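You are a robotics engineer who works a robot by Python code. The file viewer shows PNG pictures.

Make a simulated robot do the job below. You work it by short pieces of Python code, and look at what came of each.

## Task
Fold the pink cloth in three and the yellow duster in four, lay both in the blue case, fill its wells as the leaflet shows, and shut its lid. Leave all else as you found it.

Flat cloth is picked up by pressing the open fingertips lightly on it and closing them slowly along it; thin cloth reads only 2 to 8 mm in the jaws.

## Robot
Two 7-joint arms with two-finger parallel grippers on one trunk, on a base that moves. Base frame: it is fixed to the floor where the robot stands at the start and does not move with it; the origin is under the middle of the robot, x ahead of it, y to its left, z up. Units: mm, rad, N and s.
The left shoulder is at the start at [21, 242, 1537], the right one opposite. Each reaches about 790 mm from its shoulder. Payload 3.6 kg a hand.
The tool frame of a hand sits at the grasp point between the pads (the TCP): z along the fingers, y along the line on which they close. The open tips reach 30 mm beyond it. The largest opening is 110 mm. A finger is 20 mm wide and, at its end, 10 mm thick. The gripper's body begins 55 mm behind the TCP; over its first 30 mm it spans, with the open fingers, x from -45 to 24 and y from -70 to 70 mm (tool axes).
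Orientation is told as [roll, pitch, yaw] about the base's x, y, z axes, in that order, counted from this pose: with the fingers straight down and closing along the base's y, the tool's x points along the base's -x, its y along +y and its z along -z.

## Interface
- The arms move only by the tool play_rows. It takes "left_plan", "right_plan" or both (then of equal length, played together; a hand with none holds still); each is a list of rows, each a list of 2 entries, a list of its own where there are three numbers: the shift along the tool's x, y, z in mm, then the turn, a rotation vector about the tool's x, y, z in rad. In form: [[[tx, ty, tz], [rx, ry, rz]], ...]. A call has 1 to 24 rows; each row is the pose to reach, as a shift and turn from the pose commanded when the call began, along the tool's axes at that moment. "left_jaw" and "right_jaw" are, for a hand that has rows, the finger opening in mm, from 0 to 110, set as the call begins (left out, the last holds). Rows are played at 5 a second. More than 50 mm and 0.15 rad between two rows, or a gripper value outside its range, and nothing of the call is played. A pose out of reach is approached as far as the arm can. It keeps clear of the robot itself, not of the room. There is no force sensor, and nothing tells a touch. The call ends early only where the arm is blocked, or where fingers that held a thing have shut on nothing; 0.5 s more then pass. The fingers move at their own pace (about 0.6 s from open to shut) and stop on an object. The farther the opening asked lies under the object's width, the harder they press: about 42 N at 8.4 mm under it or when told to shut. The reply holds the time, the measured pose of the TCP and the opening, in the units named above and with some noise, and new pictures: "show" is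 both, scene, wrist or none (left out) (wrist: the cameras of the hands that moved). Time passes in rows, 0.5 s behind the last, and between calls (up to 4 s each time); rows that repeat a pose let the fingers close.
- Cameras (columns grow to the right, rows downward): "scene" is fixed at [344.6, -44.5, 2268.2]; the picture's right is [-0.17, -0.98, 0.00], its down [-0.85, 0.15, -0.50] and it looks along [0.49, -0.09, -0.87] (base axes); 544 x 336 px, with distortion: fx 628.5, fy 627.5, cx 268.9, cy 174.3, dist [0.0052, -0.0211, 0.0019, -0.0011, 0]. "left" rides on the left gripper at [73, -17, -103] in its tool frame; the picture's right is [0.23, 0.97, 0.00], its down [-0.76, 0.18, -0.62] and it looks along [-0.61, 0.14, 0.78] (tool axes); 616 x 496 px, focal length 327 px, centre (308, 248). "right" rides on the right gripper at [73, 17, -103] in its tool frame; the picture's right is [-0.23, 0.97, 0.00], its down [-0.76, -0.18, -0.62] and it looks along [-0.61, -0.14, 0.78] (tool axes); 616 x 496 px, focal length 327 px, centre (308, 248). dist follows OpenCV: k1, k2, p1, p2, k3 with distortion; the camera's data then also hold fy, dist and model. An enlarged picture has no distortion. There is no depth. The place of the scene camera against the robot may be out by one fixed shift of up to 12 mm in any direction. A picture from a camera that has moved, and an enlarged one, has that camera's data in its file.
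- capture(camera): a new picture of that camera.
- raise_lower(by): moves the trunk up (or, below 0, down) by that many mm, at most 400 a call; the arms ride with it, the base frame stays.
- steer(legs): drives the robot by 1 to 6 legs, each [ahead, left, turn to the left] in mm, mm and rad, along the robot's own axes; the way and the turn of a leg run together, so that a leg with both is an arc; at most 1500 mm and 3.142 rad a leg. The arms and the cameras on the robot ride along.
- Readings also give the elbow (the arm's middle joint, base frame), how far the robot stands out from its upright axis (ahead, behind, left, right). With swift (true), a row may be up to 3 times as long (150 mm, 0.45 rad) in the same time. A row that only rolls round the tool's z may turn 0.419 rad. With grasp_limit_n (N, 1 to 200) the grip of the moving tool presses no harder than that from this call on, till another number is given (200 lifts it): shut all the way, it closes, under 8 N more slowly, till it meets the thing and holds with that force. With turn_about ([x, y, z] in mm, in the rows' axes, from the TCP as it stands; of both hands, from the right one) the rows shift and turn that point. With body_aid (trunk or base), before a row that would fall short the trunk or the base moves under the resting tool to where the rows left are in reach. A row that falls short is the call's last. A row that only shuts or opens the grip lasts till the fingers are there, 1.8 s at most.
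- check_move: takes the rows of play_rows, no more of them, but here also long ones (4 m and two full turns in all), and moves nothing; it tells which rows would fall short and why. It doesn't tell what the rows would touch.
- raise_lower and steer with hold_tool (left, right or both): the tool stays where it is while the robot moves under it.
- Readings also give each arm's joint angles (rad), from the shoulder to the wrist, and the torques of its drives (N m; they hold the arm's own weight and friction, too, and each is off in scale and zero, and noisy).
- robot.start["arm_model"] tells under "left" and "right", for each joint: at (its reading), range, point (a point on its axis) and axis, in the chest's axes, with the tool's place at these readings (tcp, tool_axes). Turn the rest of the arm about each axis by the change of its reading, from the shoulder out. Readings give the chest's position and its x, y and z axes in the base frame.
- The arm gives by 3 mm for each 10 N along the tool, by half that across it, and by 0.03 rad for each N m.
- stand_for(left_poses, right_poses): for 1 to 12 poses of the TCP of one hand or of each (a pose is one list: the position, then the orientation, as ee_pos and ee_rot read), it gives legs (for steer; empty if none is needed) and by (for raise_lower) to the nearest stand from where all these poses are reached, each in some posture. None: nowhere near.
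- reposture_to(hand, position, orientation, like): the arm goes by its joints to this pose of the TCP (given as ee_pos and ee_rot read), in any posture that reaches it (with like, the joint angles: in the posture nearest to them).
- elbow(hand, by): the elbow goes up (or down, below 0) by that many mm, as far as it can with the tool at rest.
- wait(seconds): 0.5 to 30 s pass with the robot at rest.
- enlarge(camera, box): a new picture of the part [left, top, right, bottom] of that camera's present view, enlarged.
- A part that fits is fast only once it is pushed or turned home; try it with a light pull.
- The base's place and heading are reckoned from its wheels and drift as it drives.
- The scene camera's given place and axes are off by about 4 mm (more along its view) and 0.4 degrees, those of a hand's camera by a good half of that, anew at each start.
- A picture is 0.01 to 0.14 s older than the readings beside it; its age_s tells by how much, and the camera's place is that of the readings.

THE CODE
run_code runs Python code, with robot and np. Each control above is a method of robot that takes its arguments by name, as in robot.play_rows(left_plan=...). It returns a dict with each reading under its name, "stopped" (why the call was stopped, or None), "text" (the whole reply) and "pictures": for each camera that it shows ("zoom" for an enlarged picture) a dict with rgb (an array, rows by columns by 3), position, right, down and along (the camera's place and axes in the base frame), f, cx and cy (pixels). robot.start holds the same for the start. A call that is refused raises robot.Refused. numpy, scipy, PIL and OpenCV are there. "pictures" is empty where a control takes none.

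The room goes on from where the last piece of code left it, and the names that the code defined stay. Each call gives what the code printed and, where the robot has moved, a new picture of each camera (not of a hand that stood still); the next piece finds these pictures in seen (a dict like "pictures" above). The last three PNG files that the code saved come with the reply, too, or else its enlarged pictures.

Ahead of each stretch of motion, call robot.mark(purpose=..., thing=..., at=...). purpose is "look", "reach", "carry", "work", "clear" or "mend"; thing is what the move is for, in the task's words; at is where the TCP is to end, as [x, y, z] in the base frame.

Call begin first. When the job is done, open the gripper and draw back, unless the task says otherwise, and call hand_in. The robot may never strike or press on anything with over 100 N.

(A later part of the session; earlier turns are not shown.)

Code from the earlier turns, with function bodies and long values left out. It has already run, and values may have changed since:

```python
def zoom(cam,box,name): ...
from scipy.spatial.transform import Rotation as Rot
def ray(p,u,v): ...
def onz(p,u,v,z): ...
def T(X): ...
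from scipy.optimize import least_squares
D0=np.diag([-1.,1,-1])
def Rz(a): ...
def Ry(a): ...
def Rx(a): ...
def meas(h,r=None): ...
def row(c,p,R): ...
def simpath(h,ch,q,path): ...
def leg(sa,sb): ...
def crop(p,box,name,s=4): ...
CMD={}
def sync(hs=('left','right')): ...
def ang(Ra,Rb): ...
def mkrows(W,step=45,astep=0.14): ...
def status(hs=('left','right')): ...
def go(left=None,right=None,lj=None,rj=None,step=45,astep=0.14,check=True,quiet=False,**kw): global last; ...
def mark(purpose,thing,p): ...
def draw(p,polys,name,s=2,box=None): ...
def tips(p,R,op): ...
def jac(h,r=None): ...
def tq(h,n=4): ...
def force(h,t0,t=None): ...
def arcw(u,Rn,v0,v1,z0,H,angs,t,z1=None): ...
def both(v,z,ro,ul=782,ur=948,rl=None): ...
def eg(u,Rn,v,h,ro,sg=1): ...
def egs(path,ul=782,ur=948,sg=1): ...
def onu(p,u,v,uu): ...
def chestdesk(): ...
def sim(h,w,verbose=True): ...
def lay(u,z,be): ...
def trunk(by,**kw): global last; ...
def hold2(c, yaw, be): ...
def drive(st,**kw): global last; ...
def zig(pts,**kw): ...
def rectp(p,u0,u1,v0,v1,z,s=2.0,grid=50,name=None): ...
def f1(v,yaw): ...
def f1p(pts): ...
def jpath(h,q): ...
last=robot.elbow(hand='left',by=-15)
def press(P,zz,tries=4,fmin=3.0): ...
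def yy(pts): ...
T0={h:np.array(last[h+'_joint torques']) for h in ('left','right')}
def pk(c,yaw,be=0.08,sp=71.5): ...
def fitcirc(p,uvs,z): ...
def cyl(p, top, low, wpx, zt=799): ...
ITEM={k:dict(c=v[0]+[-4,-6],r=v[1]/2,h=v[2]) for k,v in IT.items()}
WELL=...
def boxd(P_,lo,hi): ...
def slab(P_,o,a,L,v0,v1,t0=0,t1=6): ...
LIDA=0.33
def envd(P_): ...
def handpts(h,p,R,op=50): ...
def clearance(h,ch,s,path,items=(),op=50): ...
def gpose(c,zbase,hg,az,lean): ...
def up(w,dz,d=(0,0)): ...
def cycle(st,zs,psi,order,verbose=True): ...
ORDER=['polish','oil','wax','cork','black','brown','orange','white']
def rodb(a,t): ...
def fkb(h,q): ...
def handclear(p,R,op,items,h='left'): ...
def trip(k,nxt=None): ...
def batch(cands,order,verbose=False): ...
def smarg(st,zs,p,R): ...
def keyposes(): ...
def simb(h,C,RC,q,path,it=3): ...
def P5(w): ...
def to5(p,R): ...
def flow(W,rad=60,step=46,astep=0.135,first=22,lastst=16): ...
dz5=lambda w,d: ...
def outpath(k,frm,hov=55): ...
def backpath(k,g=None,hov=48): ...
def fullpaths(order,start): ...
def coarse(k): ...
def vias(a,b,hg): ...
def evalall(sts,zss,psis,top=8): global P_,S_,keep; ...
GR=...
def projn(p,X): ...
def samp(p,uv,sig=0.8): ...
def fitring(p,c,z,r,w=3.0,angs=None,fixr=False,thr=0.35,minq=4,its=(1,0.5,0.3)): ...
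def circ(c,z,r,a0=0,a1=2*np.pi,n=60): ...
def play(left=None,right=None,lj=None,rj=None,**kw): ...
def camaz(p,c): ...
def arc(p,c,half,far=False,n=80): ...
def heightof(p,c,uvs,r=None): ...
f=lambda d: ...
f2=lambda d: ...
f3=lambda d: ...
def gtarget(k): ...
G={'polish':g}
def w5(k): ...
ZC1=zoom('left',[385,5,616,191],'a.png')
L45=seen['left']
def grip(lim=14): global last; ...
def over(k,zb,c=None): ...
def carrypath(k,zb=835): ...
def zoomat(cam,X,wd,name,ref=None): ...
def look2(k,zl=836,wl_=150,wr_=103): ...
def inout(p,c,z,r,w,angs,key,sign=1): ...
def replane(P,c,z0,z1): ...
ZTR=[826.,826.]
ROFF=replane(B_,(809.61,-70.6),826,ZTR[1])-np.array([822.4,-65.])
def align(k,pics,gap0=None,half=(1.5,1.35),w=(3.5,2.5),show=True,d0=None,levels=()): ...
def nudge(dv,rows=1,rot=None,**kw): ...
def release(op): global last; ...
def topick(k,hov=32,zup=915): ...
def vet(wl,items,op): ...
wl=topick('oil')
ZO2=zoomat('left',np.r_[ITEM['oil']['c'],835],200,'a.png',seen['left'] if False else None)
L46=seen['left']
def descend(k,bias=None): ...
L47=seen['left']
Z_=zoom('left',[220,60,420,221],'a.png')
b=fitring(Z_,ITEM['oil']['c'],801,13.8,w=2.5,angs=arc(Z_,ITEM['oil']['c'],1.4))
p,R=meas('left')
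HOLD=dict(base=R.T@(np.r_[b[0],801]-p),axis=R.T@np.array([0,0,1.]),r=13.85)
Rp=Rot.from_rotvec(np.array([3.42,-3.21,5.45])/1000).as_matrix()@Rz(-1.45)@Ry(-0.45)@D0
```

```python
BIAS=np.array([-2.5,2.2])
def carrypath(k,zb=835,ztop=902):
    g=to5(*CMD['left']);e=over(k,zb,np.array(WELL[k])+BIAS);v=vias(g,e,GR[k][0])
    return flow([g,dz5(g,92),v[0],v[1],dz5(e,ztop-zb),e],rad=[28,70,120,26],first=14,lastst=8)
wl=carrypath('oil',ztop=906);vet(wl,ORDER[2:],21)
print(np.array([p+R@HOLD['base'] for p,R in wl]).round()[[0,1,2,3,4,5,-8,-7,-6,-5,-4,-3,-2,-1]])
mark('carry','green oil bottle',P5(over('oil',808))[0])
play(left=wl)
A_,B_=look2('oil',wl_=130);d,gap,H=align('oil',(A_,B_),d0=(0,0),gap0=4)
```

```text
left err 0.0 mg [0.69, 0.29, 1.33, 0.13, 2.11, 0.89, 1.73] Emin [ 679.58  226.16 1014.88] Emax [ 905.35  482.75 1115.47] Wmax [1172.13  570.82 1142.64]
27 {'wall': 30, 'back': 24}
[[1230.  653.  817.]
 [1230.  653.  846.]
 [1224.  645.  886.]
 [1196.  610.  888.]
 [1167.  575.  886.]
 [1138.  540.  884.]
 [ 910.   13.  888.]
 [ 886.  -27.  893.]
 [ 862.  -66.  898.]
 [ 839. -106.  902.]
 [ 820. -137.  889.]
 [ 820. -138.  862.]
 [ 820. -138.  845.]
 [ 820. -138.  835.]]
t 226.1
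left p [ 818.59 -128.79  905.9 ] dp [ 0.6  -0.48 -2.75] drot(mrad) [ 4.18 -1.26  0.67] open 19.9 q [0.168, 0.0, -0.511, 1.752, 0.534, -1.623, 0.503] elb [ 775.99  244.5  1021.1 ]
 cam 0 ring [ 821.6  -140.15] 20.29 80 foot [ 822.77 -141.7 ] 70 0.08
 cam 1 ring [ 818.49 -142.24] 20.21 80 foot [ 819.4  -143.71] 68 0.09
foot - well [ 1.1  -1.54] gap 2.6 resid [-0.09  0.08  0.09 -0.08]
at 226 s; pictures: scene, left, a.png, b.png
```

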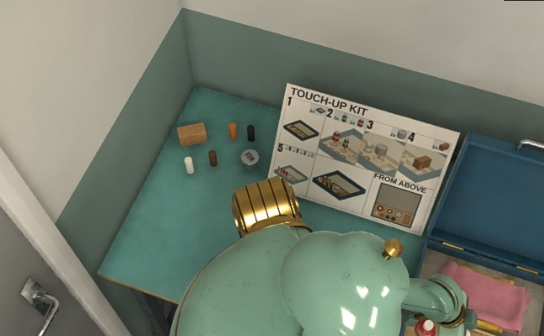

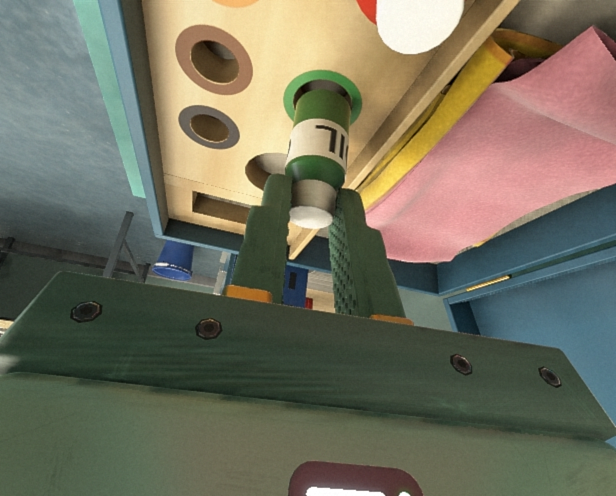

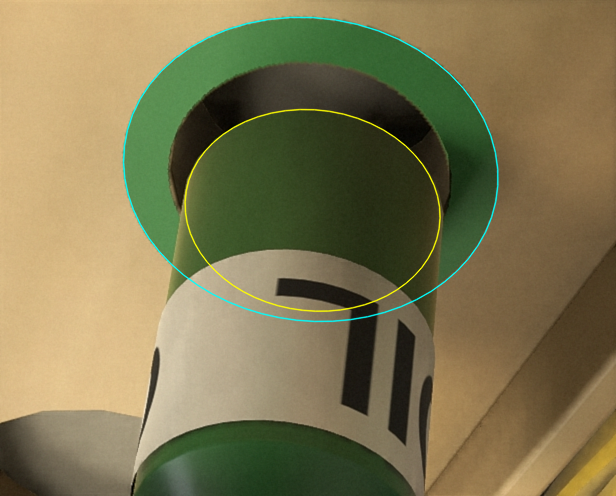

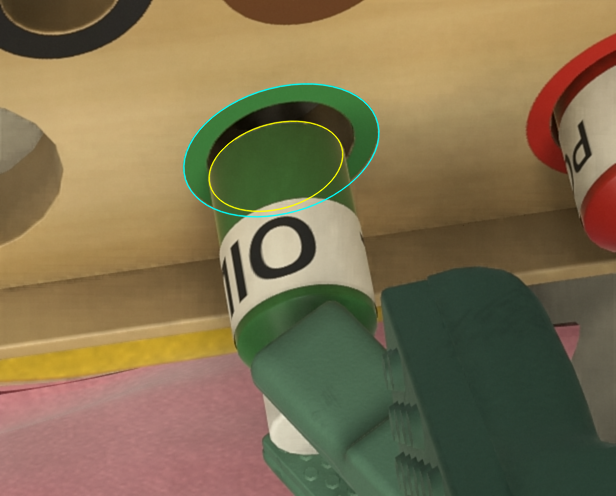

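```python
def enter(d,gap,by=3.5,drift=(0.25,0.25)):
    p,R=CMD['left'];T0['left']=np.array(last['left_joint torques']);p0=meas('left')[0];lat=np.r_[-np.array(d)-drift,0]
    go(left=[(p+lat+[0,0,-max(0,gap-3)*0.6],R),(p+lat+[0,0,-(gap+by)*0.45],R),(p+lat+[0,0,-(gap+by)],R)],check=False)
    mv=meas('left')[0]-p0;print('moved',mv,'force',force('left',T0['left'])[:3]);return -mv[2]-gap
dep=enter(d,gap);print(dep)
A_,B_=look2('oil',wl_=130)
```

```text
t 227.0
left p [ 817.29 -127.57  900.7 ] dp [ 0.66 -0.55 -1.87] drot(mrad) [ 6.17 -1.02  0.67] open 19.9 q [0.161, 0.003, -0.517, 1.744, 0.525, -1.604, 0.499] elb [ 775.61  246.72 1020.1 ]
moved [-1.29  1.21 -5.2 ] force [ 0.33 -1.51  0.22]
2.6221736065755348
at 227 s; pictures: scene, left, a.png, b.png
```

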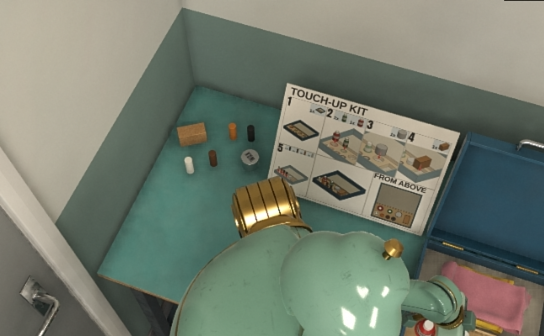

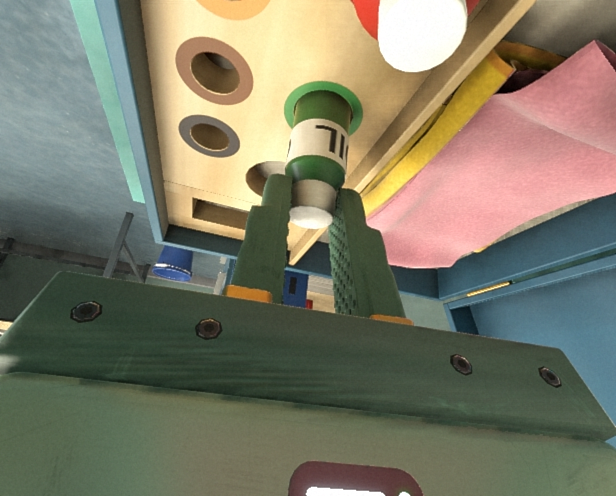

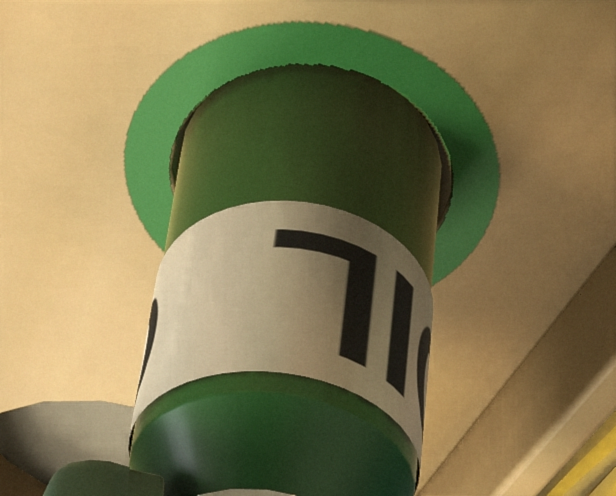

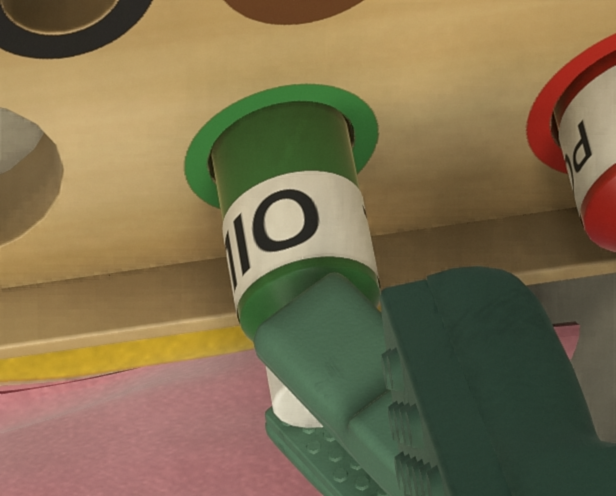

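```python
def seat(dep,total=17.3,lat=(-0.2,-0.2)):
    p0=meas('left')[0];nudge([lat[0],lat[1],-(total-dep)],rows=3);mv=meas('left')[0]-p0;print('depth',round(dep-mv[2],1),'moved',mv,'force',force('left',T0['left'])[:3])
seat(dep)
A_,B_=look2('oil',wl_=130)
ZR=zoom('right',[195,85,385,238],'c.png')
for k in ('black','brown'):
    h=fitring(ZR,np.array(WELL[k])+ROFF,ZTR[1],17.8,w=3.5,angs=arc(ZR,WELL[k],1.6,far=True));print(k,h,h[0]-ROFF)
h=fitring(ZR,np.array(WELL['wax'])+ROFF,ZTR[1],24.8,w=3.5);print('wax',h,h[0]-ROFF)
```

```text
t 227.9
left p [ 817.07 -127.59  886.2 ] dp [ 0.63 -0.37 -1.69] drot(mrad) [ 4.18 -1.26  2.67] open 19.9 q [0.161, 0.016, -0.529, 1.7, 0.503, -1.538, 0.485] elb [ 778.46  248.39 1019.9 ]
depth 17.1 moved [ -0.22  -0.01 -14.5 ] force [ 0.35 -2.5  -0.03]
black (array([ 763.77, -185.04]), np.float64(17.60035158659637), 80, 0.053726117135216356) [ 767.24 -183.19]
brown (array([ 764.  , -139.65]), np.float64(17.748314735927146), 80, 0.054021799963813066) [ 767.46 -137.8 ]
wax (array([ 812.91, -212.57]), np.float64(24.78148666535903), 98, 0.1583201793013238) [ 816.37 -210.72]
at 228 s; pictures: scene, left, a.png, b.png, c.png
```

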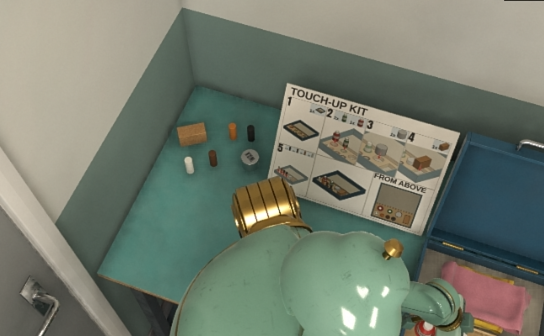

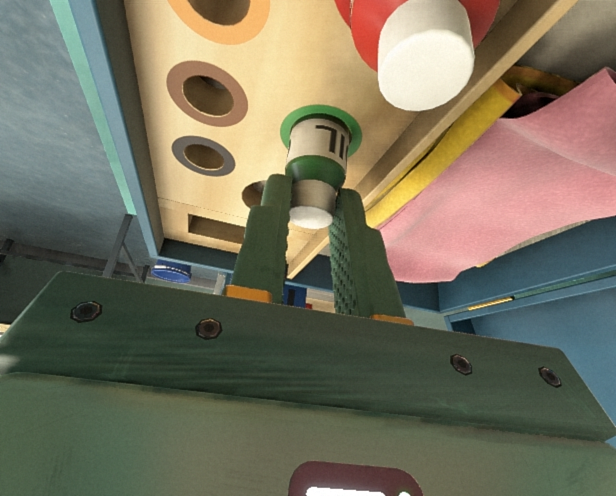

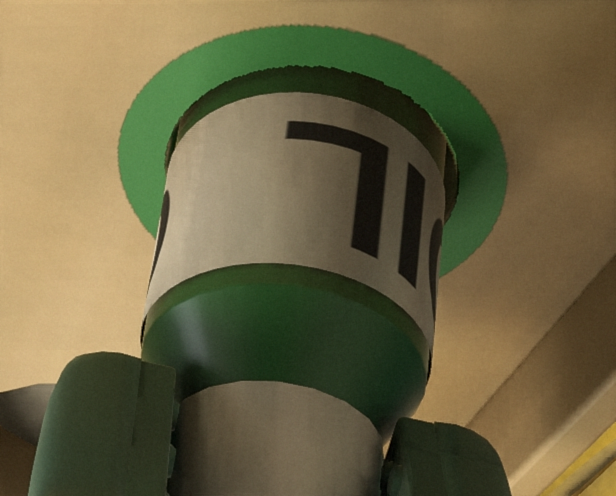

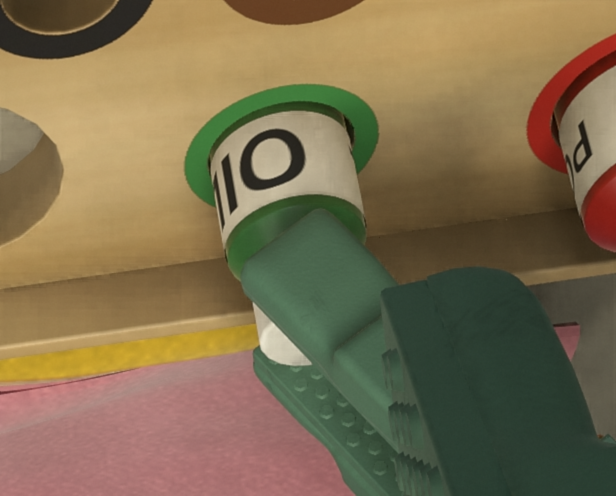

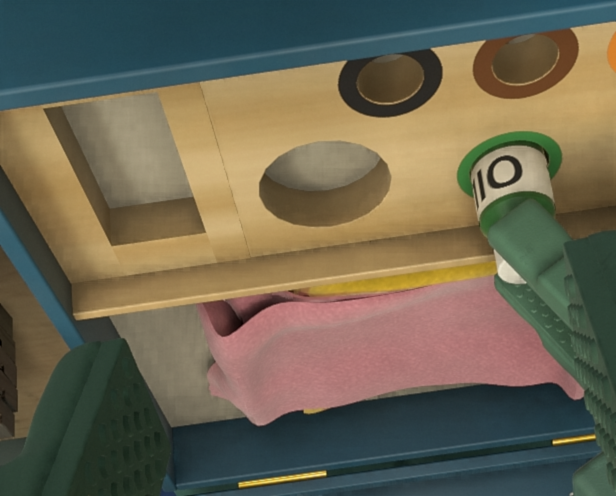

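```python
ZRo=ZR
WELL.update(wax=(816.7,-210.7),black=(767.5,-183.2),brown=(767.7,-137.8))
ZS=zoom('scene',[220,70,330,200],'a.png')
print({k:(v if k!='rgb' else v.shape) for k,v in ZS.items()})
```

```text
{'position': array([ 344.5,  -44.5, 2268.2]), 'right': array([-0.17, -0.98,  0.  ]), 'down': array([-0.85,  0.15, -0.5 ]), 'along': array([ 0.49, -0.09, -0.87]), 'f': 1604.7, 'cx': 256.3, 'cy': 266.9, 'age_s': 0.043, 'rgb': (333, 544, 3)}
at 228 s; pictures: a.png
```

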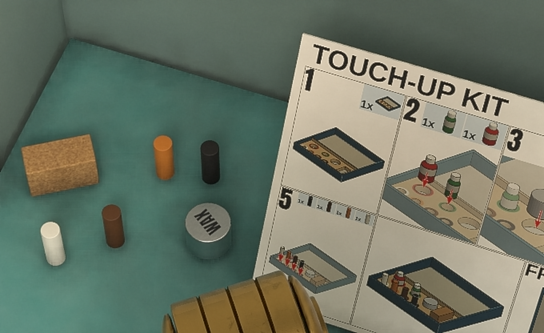

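```python
def onplane(p,uv,o,n):
    a,d=ray(p,*uv);a=T(a);d=T(d);return a+d*((np.array(o)-a)@n)/(d@n)
n=np.array([np.cos(0.58),0,-np.sin(0.58)])
print([onplane(ZS,uv,(1068,0,799),n).round() for uv in ((303,33),(278,155),(253,277))])
for k,uv,h in (('wax',(207.5,222.5),34),('orange',(163,143),56),('black',(210,147),56),('white',(50.5,229),56),('brown',(112,211),56)): print(k,T(onz(ZS,*uv,799+h)),ITEM[k]['c'])
print('corner',T(onz(ZS,69,39,799)),T(onz(ZS,0,165,799)))
wl=topick('wax',hov=45);vet(wl,ORDER[2:],66)
for az in (-0.35,-0.5,-0.65,-0.8):
    for ln in (0.3,0.4,0.5): print(az,ln,handclear(*P5(np.r_[ITEM['wax']['c'],831,az,ln]),62,ORDER[3:]),end='; ')
```

```text
[array([1231.,  427., 1048.]), array([1160.,  425.,  939.]), array([1083.,  423.,  821.])]
wax [1121.34  487.98  833.  ] [1118.07  482.37]
orange [1184.68  562.61  855.  ] [1180.5  558.4]
black [1197.27  514.    855.  ] [1192.33  508.23]
white [1045.58  631.12  855.  ] [1039.45  625.86]
brown [1087.64  580.31  855.  ] [1081.29  575.04]
corner [1314.85  734.62  799.  ] [1129.98  735.89  799.  ]
left err 0.0 mg [0.15, 0.4, 1.61, 0.24, 1.41, 1.08, 2.45] Emin [ 729.36  246.39 1015.56] Emax [ 795.56  577.52 1178.72] Wmax [1045.55  521.52 1115.65]
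19 {'leaf': 24, 'wax': 27}
-0.35 0.3 ('leaf', 16); -0.35 0.4 ('leaf', 20); -0.35 0.5 ('leaf', 20); -0.5 0.3 ('leaf', 21); -0.5 0.4 ('leaf', 22); -0.5 0.5 ('leaf', 23); -0.65 0.3 ('leaf', 25); -0.65 0.4 ('leaf', 26); -0.65 0.5 ('leaf', 27); -0.8 0.3 ('black', 25); -0.8 0.4 ('black', 26); -0.8 0.5 ('black', 26);
at 228 s; pictures: none, as the robot has not moved
```

```python
def envd(P_):
    return dict(wall=724-P_[:,1],back=1311-P_[:,0],leaf=slab(P_,(1063,802),0.58,305,-6,422),lid=slab(P_,(1040,845),LIDA,320,-327,-13,0,50),
      post=boxd(P_,np.array([840,-440,0]),np.array([900,-380,2500])),table=boxd(P_,np.array([695,-370,770]),np.array([1312,725,802])))
GR['wax']=(30,-0.6,0.38,-1.571,62);ITEM['wax'].update(c=np.array([1117.3,483.3]))
wl=topick('wax',hov=45);vet(wl+[P5(gtarget('wax'))],ORDER[3:],62)
mark('clear','green oil bottle',CMD['left'][0]+[0,0,50])
release(62)
mark('reach','wax tin',P5(gtarget('wax'))[0])
play(left=wl)
ZW1=zoomat('left',np.r_[ITEM['wax']['c'],820],220,'a.png')
```

```text
left err 0.0 mg [0.15, 0.4, 1.6, 0.24, 1.35, 1.08, 2.46] Emin [ 735.27  246.38 1015.64] Emax [ 799.76  578.46 1180.08] Wmax [1052.27  527.3  1117.12]
20 {'leaf': 17, 'table': 16}
open 62.5 None
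t 233.1
left p [1109.46  488.1   894.9 ] dp [-0.95  0.57  0.59] drot(mrad) [-0.32 -7.05  3.21] open 62.5 q [-0.73, 0.417, 0.99, 1.634, 1.415, -1.33, -0.169] elb [ 764.55  536.82 1120.8 ]
at 233 s; pictures: scene, left, a.png
```

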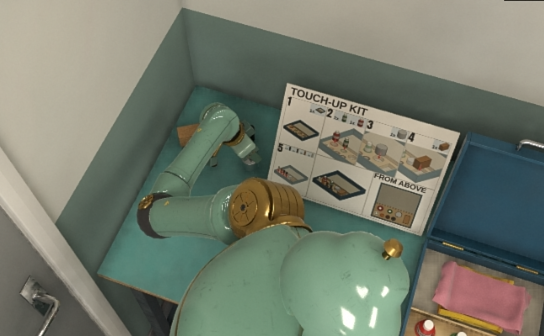

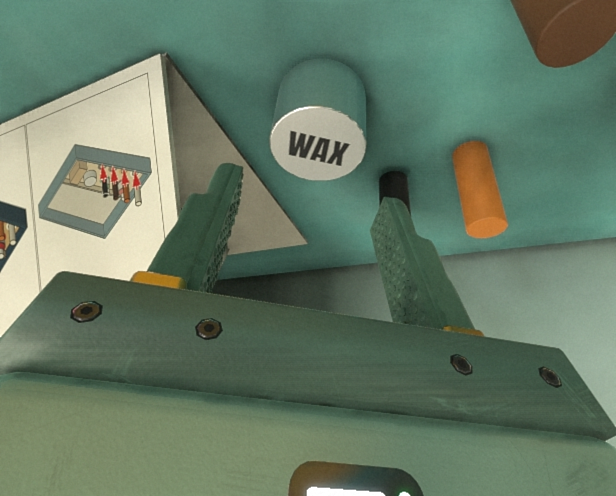

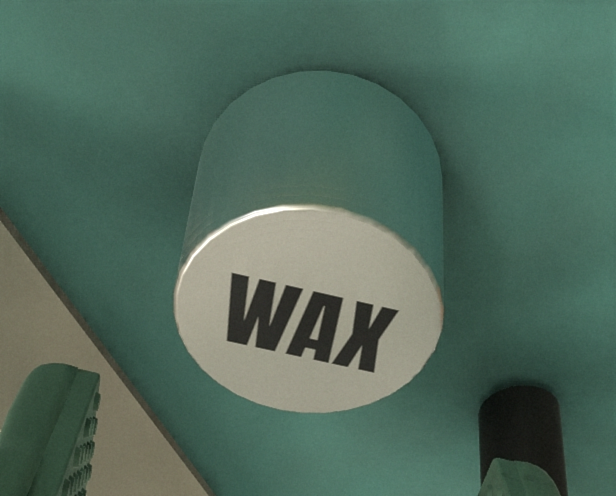

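```python
L48=seen['left']
b=fitring(ZW1,ITEM['wax']['c'],801,23.5,w=3,angs=arc(ZW1,ITEM['wax']['c'],1.4));print(b)
print('top',heightof(ZW1,b[0],[(174,305),(200,372),(260,406),(320,411),(400,390),(442,325)]))
print('leaflet side',[T(onz(L48,*uv,801)).round() for uv in ((165,53),(307,244),(2,122))])
print('orange',fitcirc(L48,[(453,155),(460,143),(473,139),(486,145)],801),'black',fitcirc(L48,[(379,182),(385,173),(396,171),(407,178)],801))
ITEM['wax'].update(c=b[0],r=b[1]);print(handclear(*P5(gtarget('wax')),62,ORDER[3:]))
```

```text
(array([1119.32,  483.4 ]), np.float64(24.21765222113025), 80, 0.0044808154567199665)
top (np.float64(837.5), np.float64(24.17), np.float64(0.44))
leaflet side [array([1068.,  417.,  801.]), array([1262.,  417.,  801.]), array([1067.,  279.,  801.])]
orange (array([1180.87,  559.07]), np.float64(18.8), np.float64(0.13)) black (array([1194.75,  510.08]), np.float64(19.4), np.float64(0.1))
('leaf', 17)
at 233 s; pictures: none, as the robot has not moved
```

```python
GR['wax']=(31.5,-0.6,0.38,-1.571,62);ITEM['wax'].update(c=np.array([1118.8,483.8]))
descend('wax')
ZW2=zoomat('left',np.r_[ITEM['wax']['c'],825],240,'a.png')
for z in (801,803): print(fitring(ZW2,ITEM['wax']['c'],z,24,w=3,angs=arc(ZW2,ITEM['wax']['c'],1.4)),fitring(ZW1,ITEM['wax']['c'],z,24,w=3,angs=arc(ZW1,ITEM['wax']['c'],1.4)))
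```

```text
t 234.1
left p [1112.21  488.55  850.  ] dp [-0.18  0.81  0.69] drot(mrad) [-0.32 -7.05  3.21] open 62.5 q [-0.642, 0.41, 0.93, 1.484, 1.356, -1.234, -0.293] elb [ 774.08  520.39 1103.1 ]
at [1118.48  484.38  831.47   -0.6     0.39] want [1118.04  483.84  832.24   -0.6     0.38]
(array([1119.54,  483.14]), np.float64(24.260666229233134), 80, 0.00944517553104518) (array([1119.29,  483.41]), np.float64(24.19136384298241), 80, 0.004362114036313258)
(array([1117.77,  483.98]), np.float64(23.848648441492063), 80, 0.0034202665028768564) (array([1117.97,  484.03]), np.float64(23.892134424015307), 80, 0.006174908709144944)
at 234 s; pictures: scene, left, a.png
```

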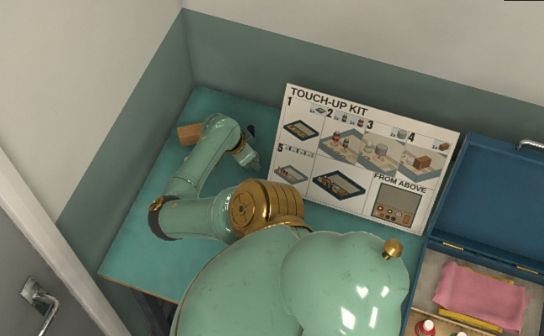

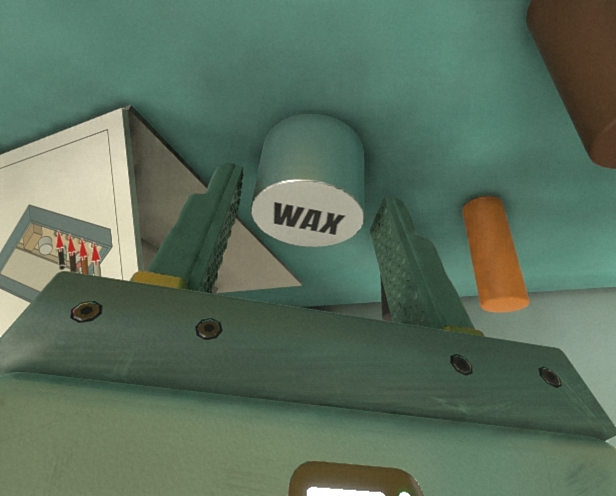

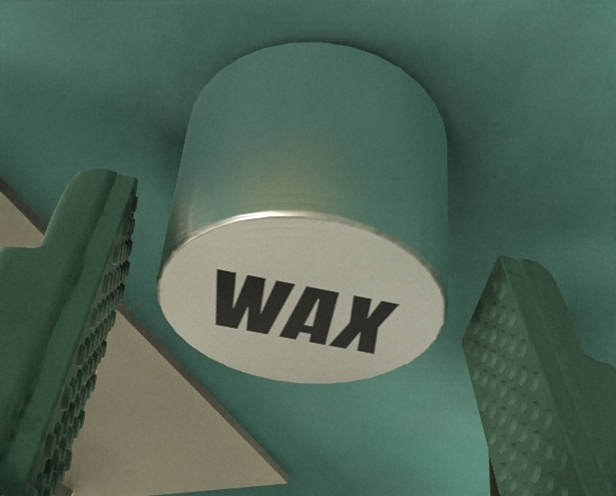

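```python
L49=seen['left']
grip(14)
Z_=zoomat('left',np.r_[ITEM['wax']['c'],825],240,'a.png')
b=fitring(Z_,ITEM['wax']['c'],802.2,24,w=2.5,angs=arc(Z_,ITEM['wax']['c'],1.4));print(b)
p,R=meas('left');HOLD=dict(base=R.T@(np.r_[b[0],802.2]-p),axis=R.T@np.array([0,0,1.]),r=24.0);print(HOLD)
BIAS=np.array([-2.0,2.5])
def carrypath(k,zb=836,ztop=902,lift=92):
    g=to5(*CMD['left']);e=over(k,zb,np.array(WELL[k])+BIAS);v=vias(g,e,GR[k][0])
    return flow([g,dz5(g,lift),v[0],v[1],dz5(e,ztop-zb),e],rad=[28,70,120,26],first=14,lastst=8)
wl=carrypath('wax',ztop=908,lift=85);vet(wl,ORDER[3:],48)
print(np.array([p+R@HOLD['base'] for p,R in wl]).round())
```

```text
t 235.6 None open 47.0
left p [1111.78  488.88  849.9 ] dp [-0.61  1.14  0.59] drot(mrad) [ 0.81 -5.4   3.21] open 47.0 q [-0.644, 0.41, 0.929, 1.484, 1.356, -1.234, -0.293] elb [ 774.08  520.39 1103.8 ]
(array([1119.53,  485.15]), np.float64(24.011838689481948), 80, 0.05124938796602585)
{'base': array([ 9.99,  1.08, 47.42]), 'axis': array([-0.37,  0.  , -0.93]), 'r': 24.0}
left err 0.0 mg [0.3, 0.28, 1.54, 0.29, 1.38, 0.85, 2.43] Emin [ 726.82  153.97 1018.15] Emax [ 805.65  552.97 1139.33] Wmax [1054.26  527.49 1129.39]
23 {'leaf': 24}
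[[1120.  484.  819.]
 [1120.  484.  848.]
 [1107.  475.  884.]
 [1074.  445.  883.]
 [1057.  403.  880.]
 [1048.  359.  878.]
 [1039.  315.  876.]
 [1030.  271.  875.]
 [1019.  227.  874.]
 [1005.  184.  874.]
 [ 989.  142.  876.]
 [ 971.  101.  879.]
 [ 951.   61.  883.]
 [ 931.   21.  886.]
 [ 911.  -19.  890.]
 [ 890.  -59.  894.]
 [ 870.  -99.  898.]
 [ 850. -139.  901.]
 [ 830. -179.  905.]
 [ 815. -208.  889.]
 [ 815. -208.  862.]
 [ 815. -208.  846.]
 [ 815. -208.  836.]]
at 236 s; pictures: scene, left, a.png
```

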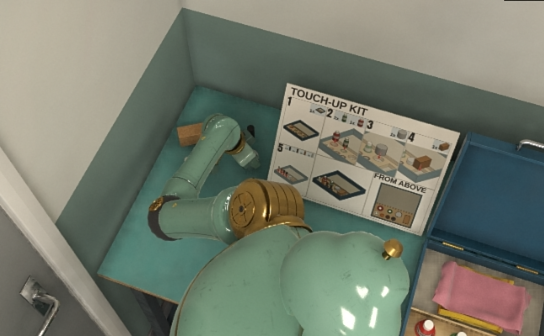

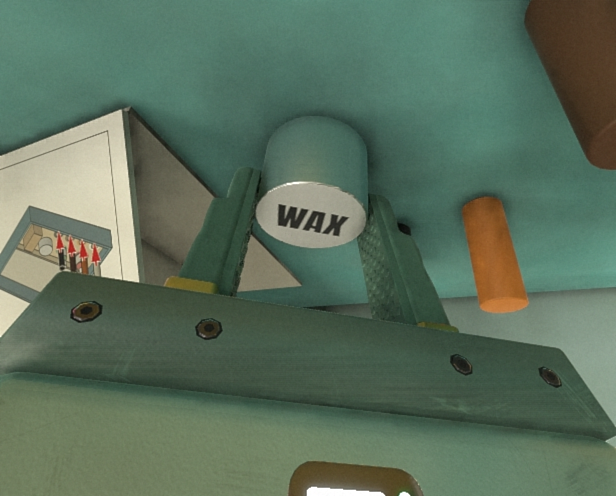

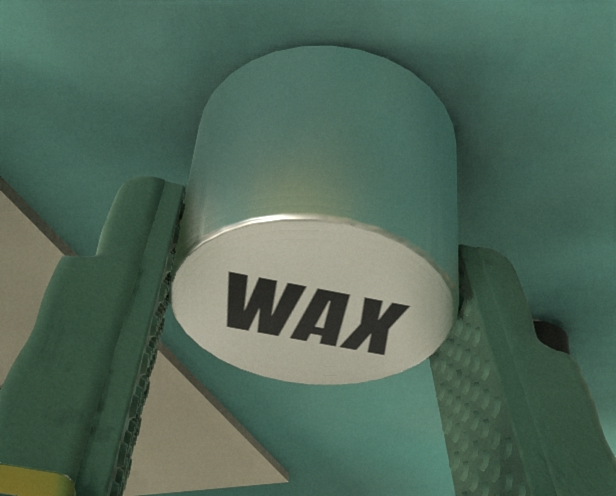

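```python
mark('carry','wax tin',P5(over('wax',808))[0])
play(left=wl)
A_,B_=look2('wax',wl_=170)
p,R=meas('left');print('base',p+R@HOLD['base'])
```

```text
t 240.6
left p [ 814.4  -199.89  880.9 ] dp [ 0.78  0.   -2.84] drot(mrad) [ 3.01 -8.36  5.04] open 46.9 q [0.447, -0.101, -0.574, 1.306, 0.602, -1.567, 0.422] elb [ 797.03  159.45 1051.9 ]
base [ 815.92 -208.05  833.15]
at 241 s; pictures: scene, left, a.png, b.png
```

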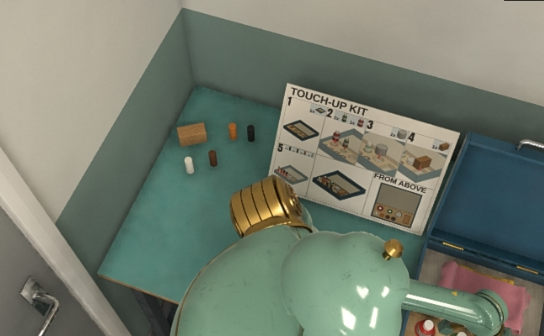

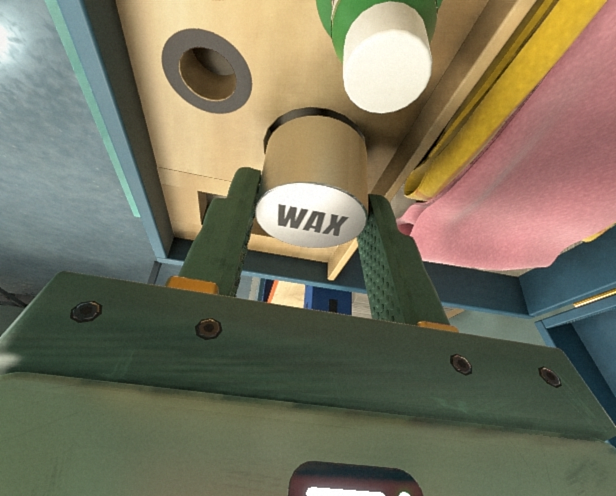

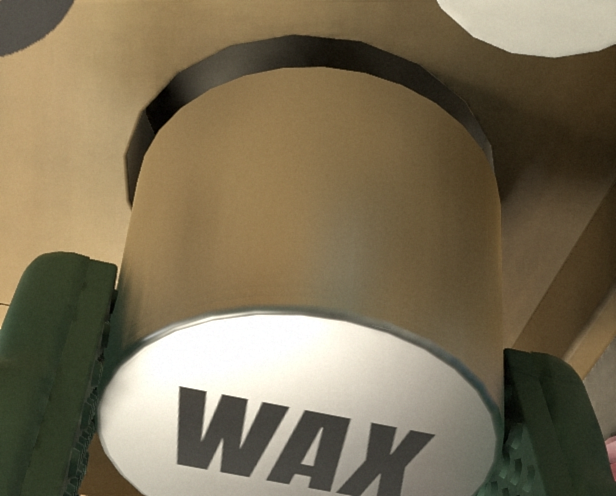

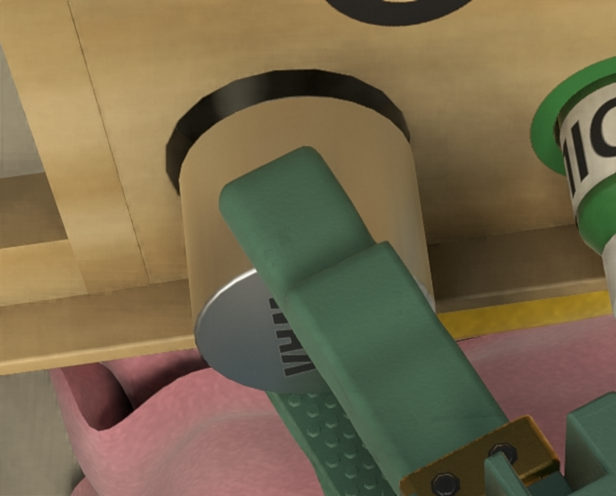

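```python
def align2(pics,holes,foots,gap=3.5,half=1.3,rf=None):
    H=[];rf=rf or HOLD['r']
    for i,P in enumerate(pics):
        c=fitcirc(P,holes[i],ZTR[i]);H.append(fitring(P,c[0],ZTR[i],c[1]/2,w=0.9,angs=arc(P,c[0],half+0.1)))
    for it in range(2):
        rows_=[];rhs=[];F=[]
        for i,P in enumerate(pics):
            zb=ZTR[i]+gap;c=fitcirc(P,foots[i],zb);b=fitring(P,c[0],zb,c[1]/2,w=0.9,angs=arc(P,c[0],half));r_=b[1]
            b=fitring(P,b[0],zb,rf,w=0.9,angs=arc(P,c[0],half),fixr=True);F.append((b,zb,r_))
            o=T(np.array(P['position']));rows_.append(np.c_[np.eye(2),(b[0]-o[:2])/(o[2]-zb)]);rhs.append(b[0]-H[i][0])
        A=np.vstack(rows_);y=np.concatenate(rhs);x=np.linalg.lstsq(A,y,rcond=None)[0];d=x[:2];gap+=x[2]
    for i,P in enumerate(pics):
        (b,zb,r_),h=F[i],H[i];print(' cam',i,'hole',h[0],round(h[1],2),h[2],'foot',b[0],round(r_,2),b[2],round(b[3],2))
        draw(P,[(circ(h[0],ZTR[i],h[1]),(0,255,255)),(circ(b[0],zb,b[1]),(255,255,0))],'ab'[i]+'.png',s=1)
    print('foot - well',d,'gap',round(gap,1),'resid',A@x-y);return d,gap,H
d,gap,H=align2((A_,B_),[[(126,160),(147,107),(205,58),(300,35),(390,53),(460,97),(492,150)],[(166,160),(183,118),(235,82),(310,69),(380,88),(409,130)]],[[(146,153),(175,113),(240,77),(310,67),(380,80),(450,118),(488,165)],[(182,170),(205,131),(250,104),(310,96),(370,109),(407,140)]])
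print('wax well in right view earlier: [812.91 -212.57] 24.78')
```

```text
cam 0 hole [ 816.16 -210.29] 25.29 59 foot [ 817.24 -209.36] 24.45 54 0.05
 cam 1 hole [ 813.82 -212.39] 25.13 68 foot [ 815.15 -211.27] 24.12 75 0.05
foot - well [1.05 1.13] gap 4.9 resid [ 0.   -0.01 -0.    0.01]
wax well in right view earlier: [812.91 -212.57] 24.78
at 241 s; pictures: a.png, b.png
```

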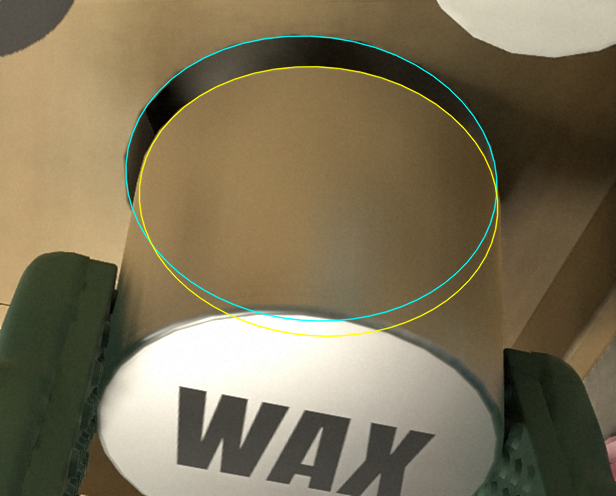

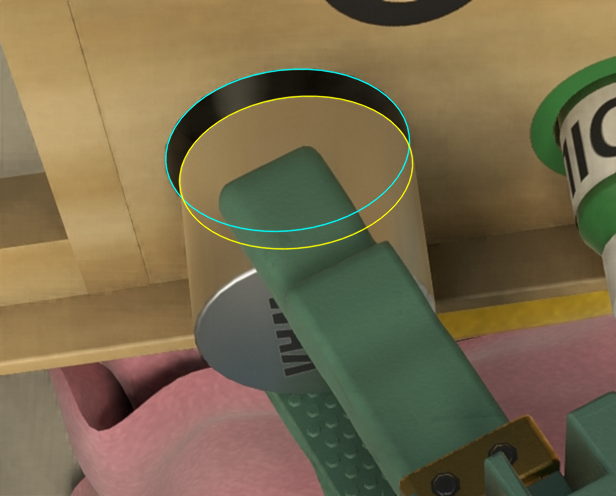

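```python
dep=enter(d,gap,drift=(0.15,0.0));print(dep)
A_,B_=look2('wax',wl_=170)
```

```text
t 241.5
left p [ 813.18 -201.18  872.6 ] dp [ 0.77 -0.16 -2.79] drot(mrad) [ 3.  -6.5  4.3] open 46.9 q [0.452, -0.103, -0.583, 1.271, 0.59, -1.525, 0.412] elb [ 796.77  157.91 1052.1 ]
moved [-1.21 -1.29 -8.3 ] force [-0.58  1.59  0.38]
3.4478395036824647
at 242 s; pictures: scene, left, a.png, b.png
```

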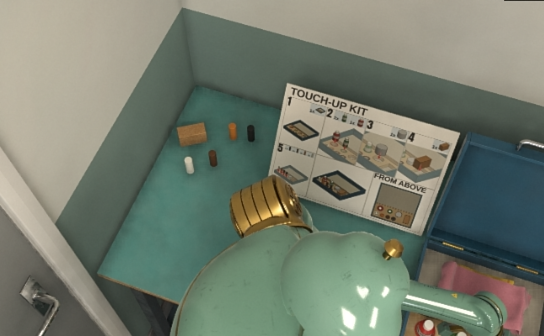

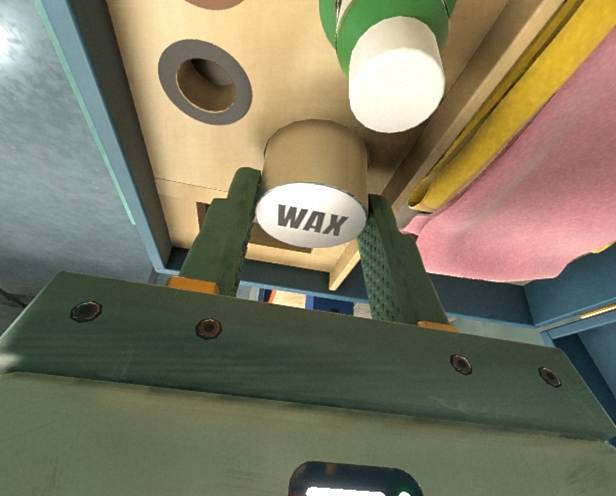

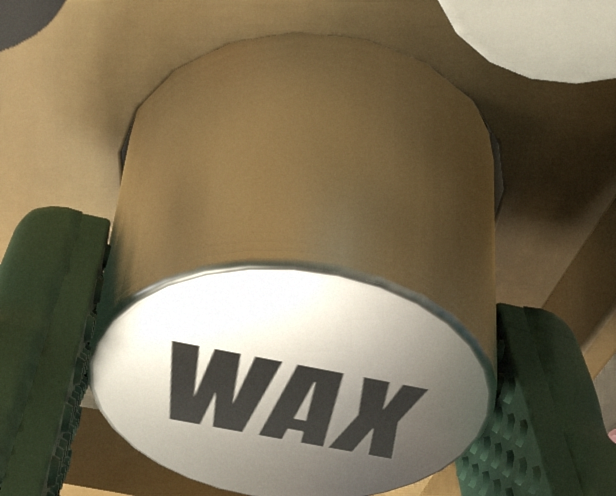

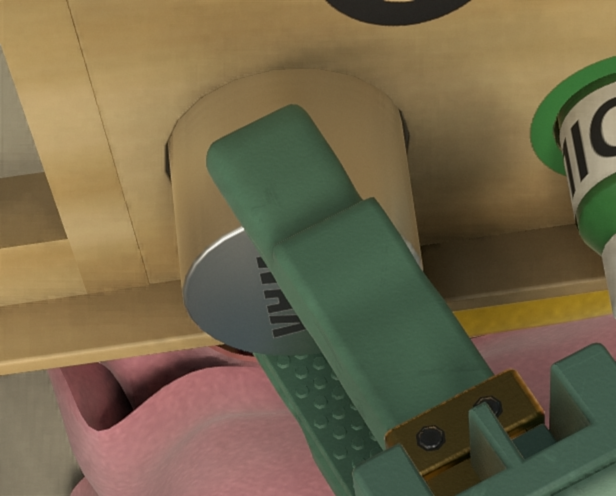

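```python
seat(dep,total=16.8,lat=(0,0))
A_,B_=look2('wax',wl_=170)
def boxpts(x):
    c,a,L_,W_,H_=x[:2],x[2],x[3],x[4],x[5];e=np.array([np.cos(a),np.sin(a)]);f=np.array([-np.sin(a),np.cos(a)])
    return lambda i,j,k,z0=801.5: np.r_[c+i*L_/2*e+j*W_/2*f,z0+k*H_]
# i: +1 toward the wall; j: +1 toward the robot
obs=[(ZC1,(-1,1,0),(101,46)),(ZC1,(1,1,0),(515,103)),(ZC1,(-1,1,1),(117,231)),(ZC1,(1,1,1),(587,286)),(ZC1,(1,-1,1),(425,433)),(ZC1,(-1,-1,1),(40,381)),(ZC1,(-1,-1,0),(37,210)),
     (L47,(-1,-1,1),(453,134)),(L47,(1,-1,1),(560,211)),(L47,(-1,-1,0),(449,45)),(L45,(-1,-1,1),(405,198)),(L45,(1,-1,1),(563,219)),(L45,(-1,1,0),(430,68)),(L45,(1,1,0),(600,90))]
f=lambda x:np.concatenate([(projn(P,boxpts(x)(*ijk))-uv)*327/P['f'] for P,ijk,uv in obs])
s=least_squares(f,[1135,659,2.15,74,35.5,49]);print(s.x,np.abs(s.fun).round(1));CK=s.x
print('wall',[T(onz(P,*uv,801.5)).round(1) for P,uv in ((ZC1,(615,236)),(ZC1,(250,412)),(ZC1,(90,494)),(L47,(497,170)),(L46,(510,120)))])
```

```text
t 242.5
left p [ 813.63 -201.15  859.5 ] dp [ 1.21 -0.13 -2.53] drot(mrad) [ 1.01 -6.5   6.31] open 46.9 q [0.456, -0.099, -0.595, 1.225, 0.572, -1.466, 0.393] elb [ 797.97  157.45 1053.1 ]
depth 16.5 moved [  0.45   0.03 -13.1 ] force [-1.04  5.96  4.71]
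[1136.07  660.31    2.15   74.18   33.53   44.28] [1.3 0.2 1.1 1.1 1.8 4.  0.4 0.3 0.5 1.5 0.4 1.6 1.  1.7 2.9 1.9 0.8 2.5 0.2 2.6 0.2 0.5 0.1 0.2 0.3 1.2 0.4 1. ]
wall [array([1097.9,  725.7,  801.5]), array([1170.2,  724.8,  801.5]), array([1219.5,  726.3,  801.5]), array([1148.5,  723.9,  801.5]), array([1139.4,  724.2,  801.5])]
at 242 s; pictures: scene, left, a.png, b.png
```

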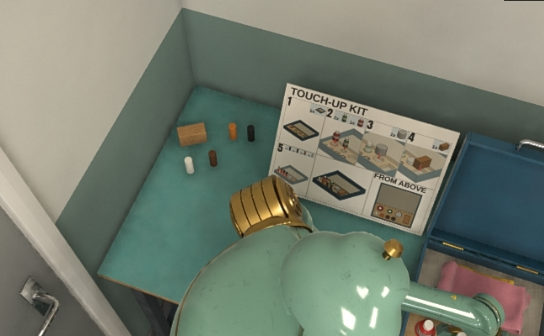

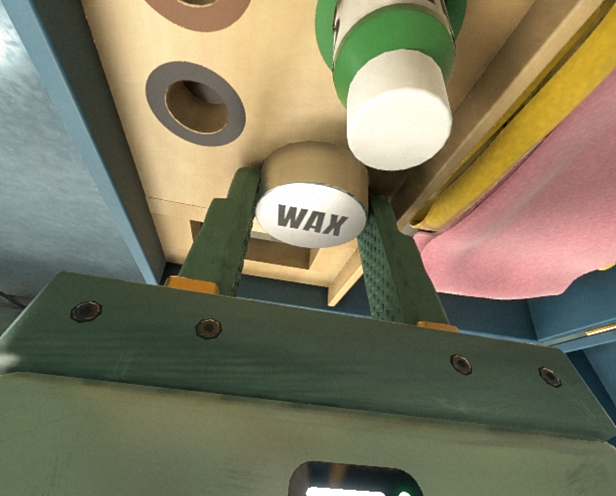

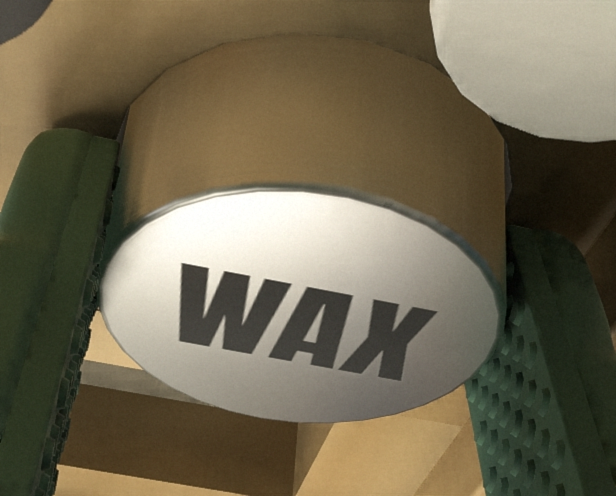

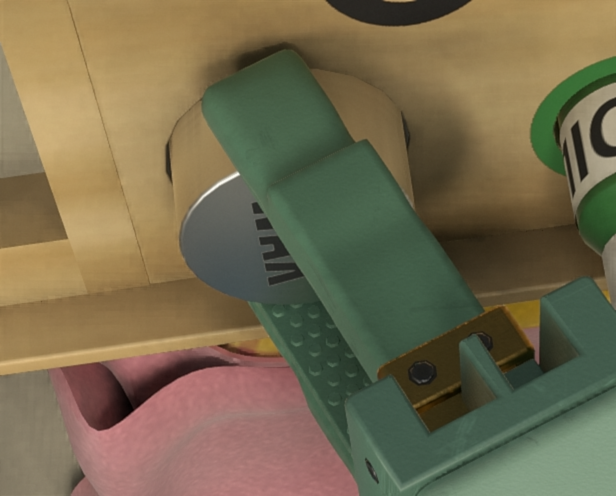

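```python
ax=CK[2];AZC=ax-np.pi/2
ITEM['cork'].update(c=CK[:2].copy(),ax=ax,h=45);GR['cork']=(37.5,AZC,0.6,-1.571,88)
_gt=gtarget
def gtarget(k):
    g=_gt(k)
    if k=='cork': g[:2]-=4.5*np.array([np.cos(g[3]),np.sin(g[3])])
    return g
g=gtarget('cork');print(g,handclear(*P5(g),88,ORDER[4:]))
cur=to5(*CMD['left']);w1=flow([cur,np.r_[cur[:2],900,cur[3:]]],first=12,lastst=30)
frm=to5(*w1[-1]);v=vias(g,frm,42);w2=flow([frm,np.r_[frm[0]+25,frm[1]+50,922,frm[3:]],v[1],v[0],np.r_[g[:2]-[8,25],918,g[3:]],dz5(g,45)],rad=[40,120,70,28],first=30,lastst=10)
vet(w1+w2+[P5(g)],ORDER[4:],88);print(len(w1),len(w2))
print(np.array([to5(*w) for w in w1+w2]).round(2))
```

```text
[1132.04  657.19  838.1     0.58    0.6 ] ('wall', 13)
left err 0.0 mg [0.41, 0.28, 1.42, 0.18, 2.04, 0.91, 1.97] Emin [ 675.58  155.14 1015.39] Emax [ 796.8   531.94 1114.35] Wmax [1032.83  592.15 1115.09]
27 {'wall': 13, 'table': 22, 'brown': 29}
3 23
[[ 812.42 -208.43  855.74   -1.57    0.38]
 [ 812.42 -208.43  874.1    -1.57    0.38]
 [ 812.42 -208.43  900.     -1.57    0.38]
 [ 828.16 -176.97  913.02   -1.57    0.38]
 [ 848.09 -137.51  920.59   -1.51    0.39]
 [ 868.56  -97.32  919.9    -1.4     0.4 ]
 [ 889.1   -57.03  918.51   -1.29    0.41]
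 [ 909.68  -16.66  917.12   -1.18    0.42]
 [ 930.3    23.82  915.72   -1.06    0.43]
 [ 950.98   64.38  914.33   -0.95    0.44]
 [ 971.33  105.21  913.03   -0.84    0.45]
 [ 989.78  147.09  912.32   -0.72    0.47]
 [1005.8   189.86  912.29   -0.59    0.48]
 [1018.86  231.58  912.91   -0.46    0.49]
 [1029.27  271.98  914.07   -0.32    0.51]
 [1037.35  311.24  915.71   -0.19    0.52]
 [1044.5   350.04  917.53   -0.06    0.53]
 [1051.81  389.17  919.33    0.07    0.55]
 [1061.4   432.66  920.64    0.2     0.56]
 [1073.3   477.03  921.      0.3     0.57]
 [1087.04  520.54  920.39    0.39    0.58]
 [1101.36  563.75  919.46    0.46    0.59]
 [1115.64  606.83  918.51    0.54    0.6 ]
 [1125.42  636.59  907.9     0.58    0.6 ]
 [1129.74  649.99  893.15    0.58    0.6 ]
 [1132.04  657.19  883.1     0.58    0.6 ]]
at 242 s; pictures: none, as the robot has not moved
```

```python
mark('clear','wax tin',w1[-1][0])
def letgo(op,w):
    global last
    c=CMD['left'];last=robot.play_rows(left_plan=[row(c,*c)]+[row(c,*x) for x in w],left_jaw=float(op));CMD['left']=w[-1]
    print('t',last['time_s'],last['stopped'],'open',last['left_opening'],meas('left')[0]-CMD['left'][0])
    if last['stopped']: print(last['text']);raise RuntimeError('stopped')
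release(53)
play(left=w1,quiet=True)
mark('reach','cork block',P5(g)[0])
play(left=w2,lj=88)
ZC2=zoomat('left',np.r_[CK[:2],825],280,'a.png')
ZRw=zoom('right',[195,85,385,238],'b.png')
```

```text
open 52.9 None
t 249.1
left p [1121.42  651.65  901.2 ] dp [-1.17  0.65  1.59] drot(mrad) [ 2.2  -3.34  1.63] open 87.9 q [-0.716, 0.37, 1.122, 1.468, 0.806, -1.059, 0.86] elb [ 753.8   532.83 1116.  ]
at 249 s; pictures: scene, left, a.png, b.png
```

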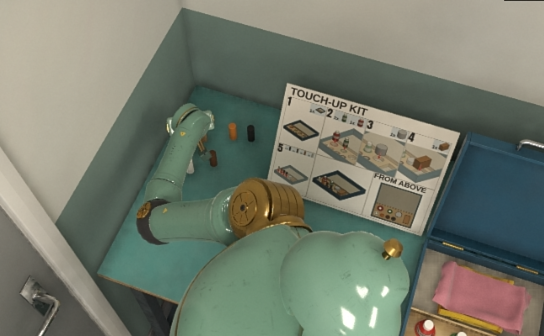

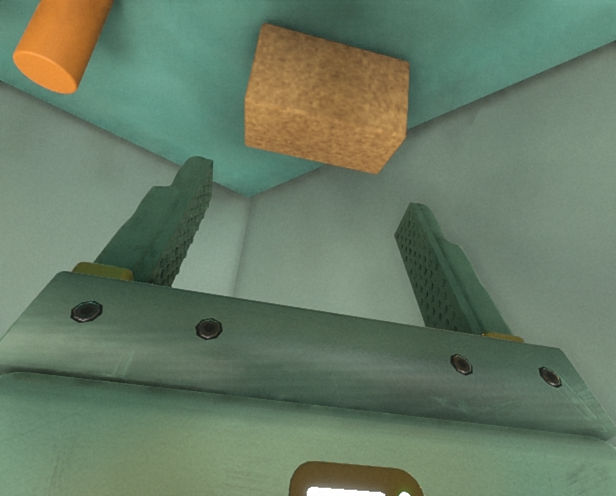

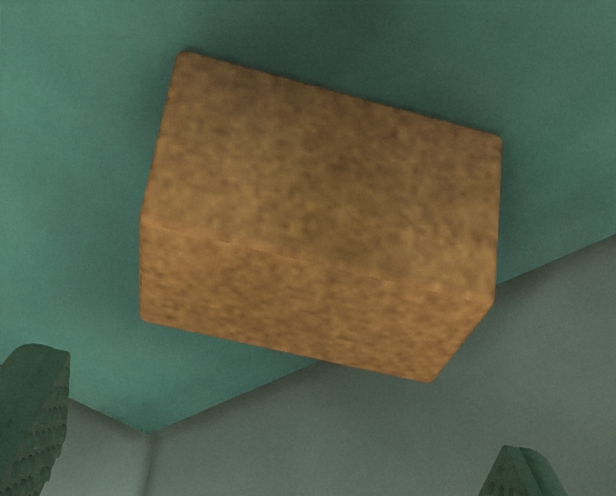

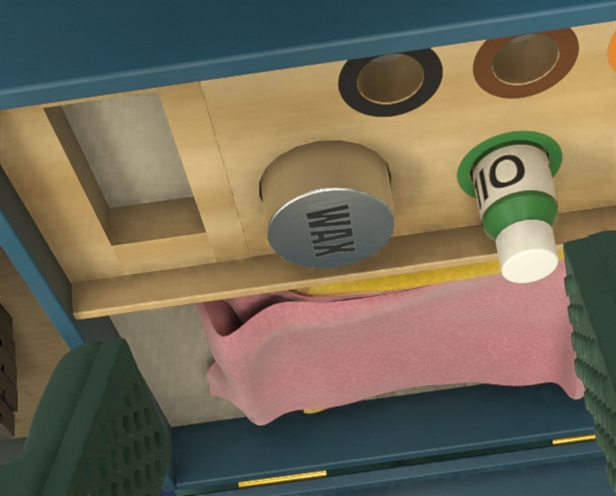

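```python
L50=seen['left']
obs=[(ZC2,(-1,1,0),(177.5,49.5)),(ZC2,(1,1,0),(503,136)),(ZC2,(-1,1,1),(140.5,219)),(ZC2,(1,1,1),(495,301)),(ZC2,(1,-1,1),(432,383.5)),(ZC2,(-1,-1,1),(139.5,319))]
f=lambda x:np.concatenate([(projn(P,boxpts(x)(*ijk))-uv)*327/P['f'] for P,ijk,uv in obs])
s=least_squares(f,CK);print(s.x,s.x[2].round(4),np.abs(s.fun).round(1));CK2=s.x
print('wall',[T(onz(P,*uv,801.5)).round(1) for P,uv in ((ZC2,(615,235)),(ZC2,(500,286)),(ZC2,(310,365)),(L50,(614,42)))])
ZCW=zoom('right',[188,95,291,178],'b.png')
```

```text
[1136.09  662.94    2.16   74.15   34.62   44.56] 2.1625 [0.3 0.  0.2 0.1 0.5 0.3 0.1 0.3 0.1 0.3 0.3 0.3]
wall [array([1094. ,  728.6,  801.5]), array([1127.3,  729.3,  801.5]), array([1203.5,  728.4,  801.5]), array([1029.6,  728.9,  801.5])]
at 249 s; pictures: b.png
```

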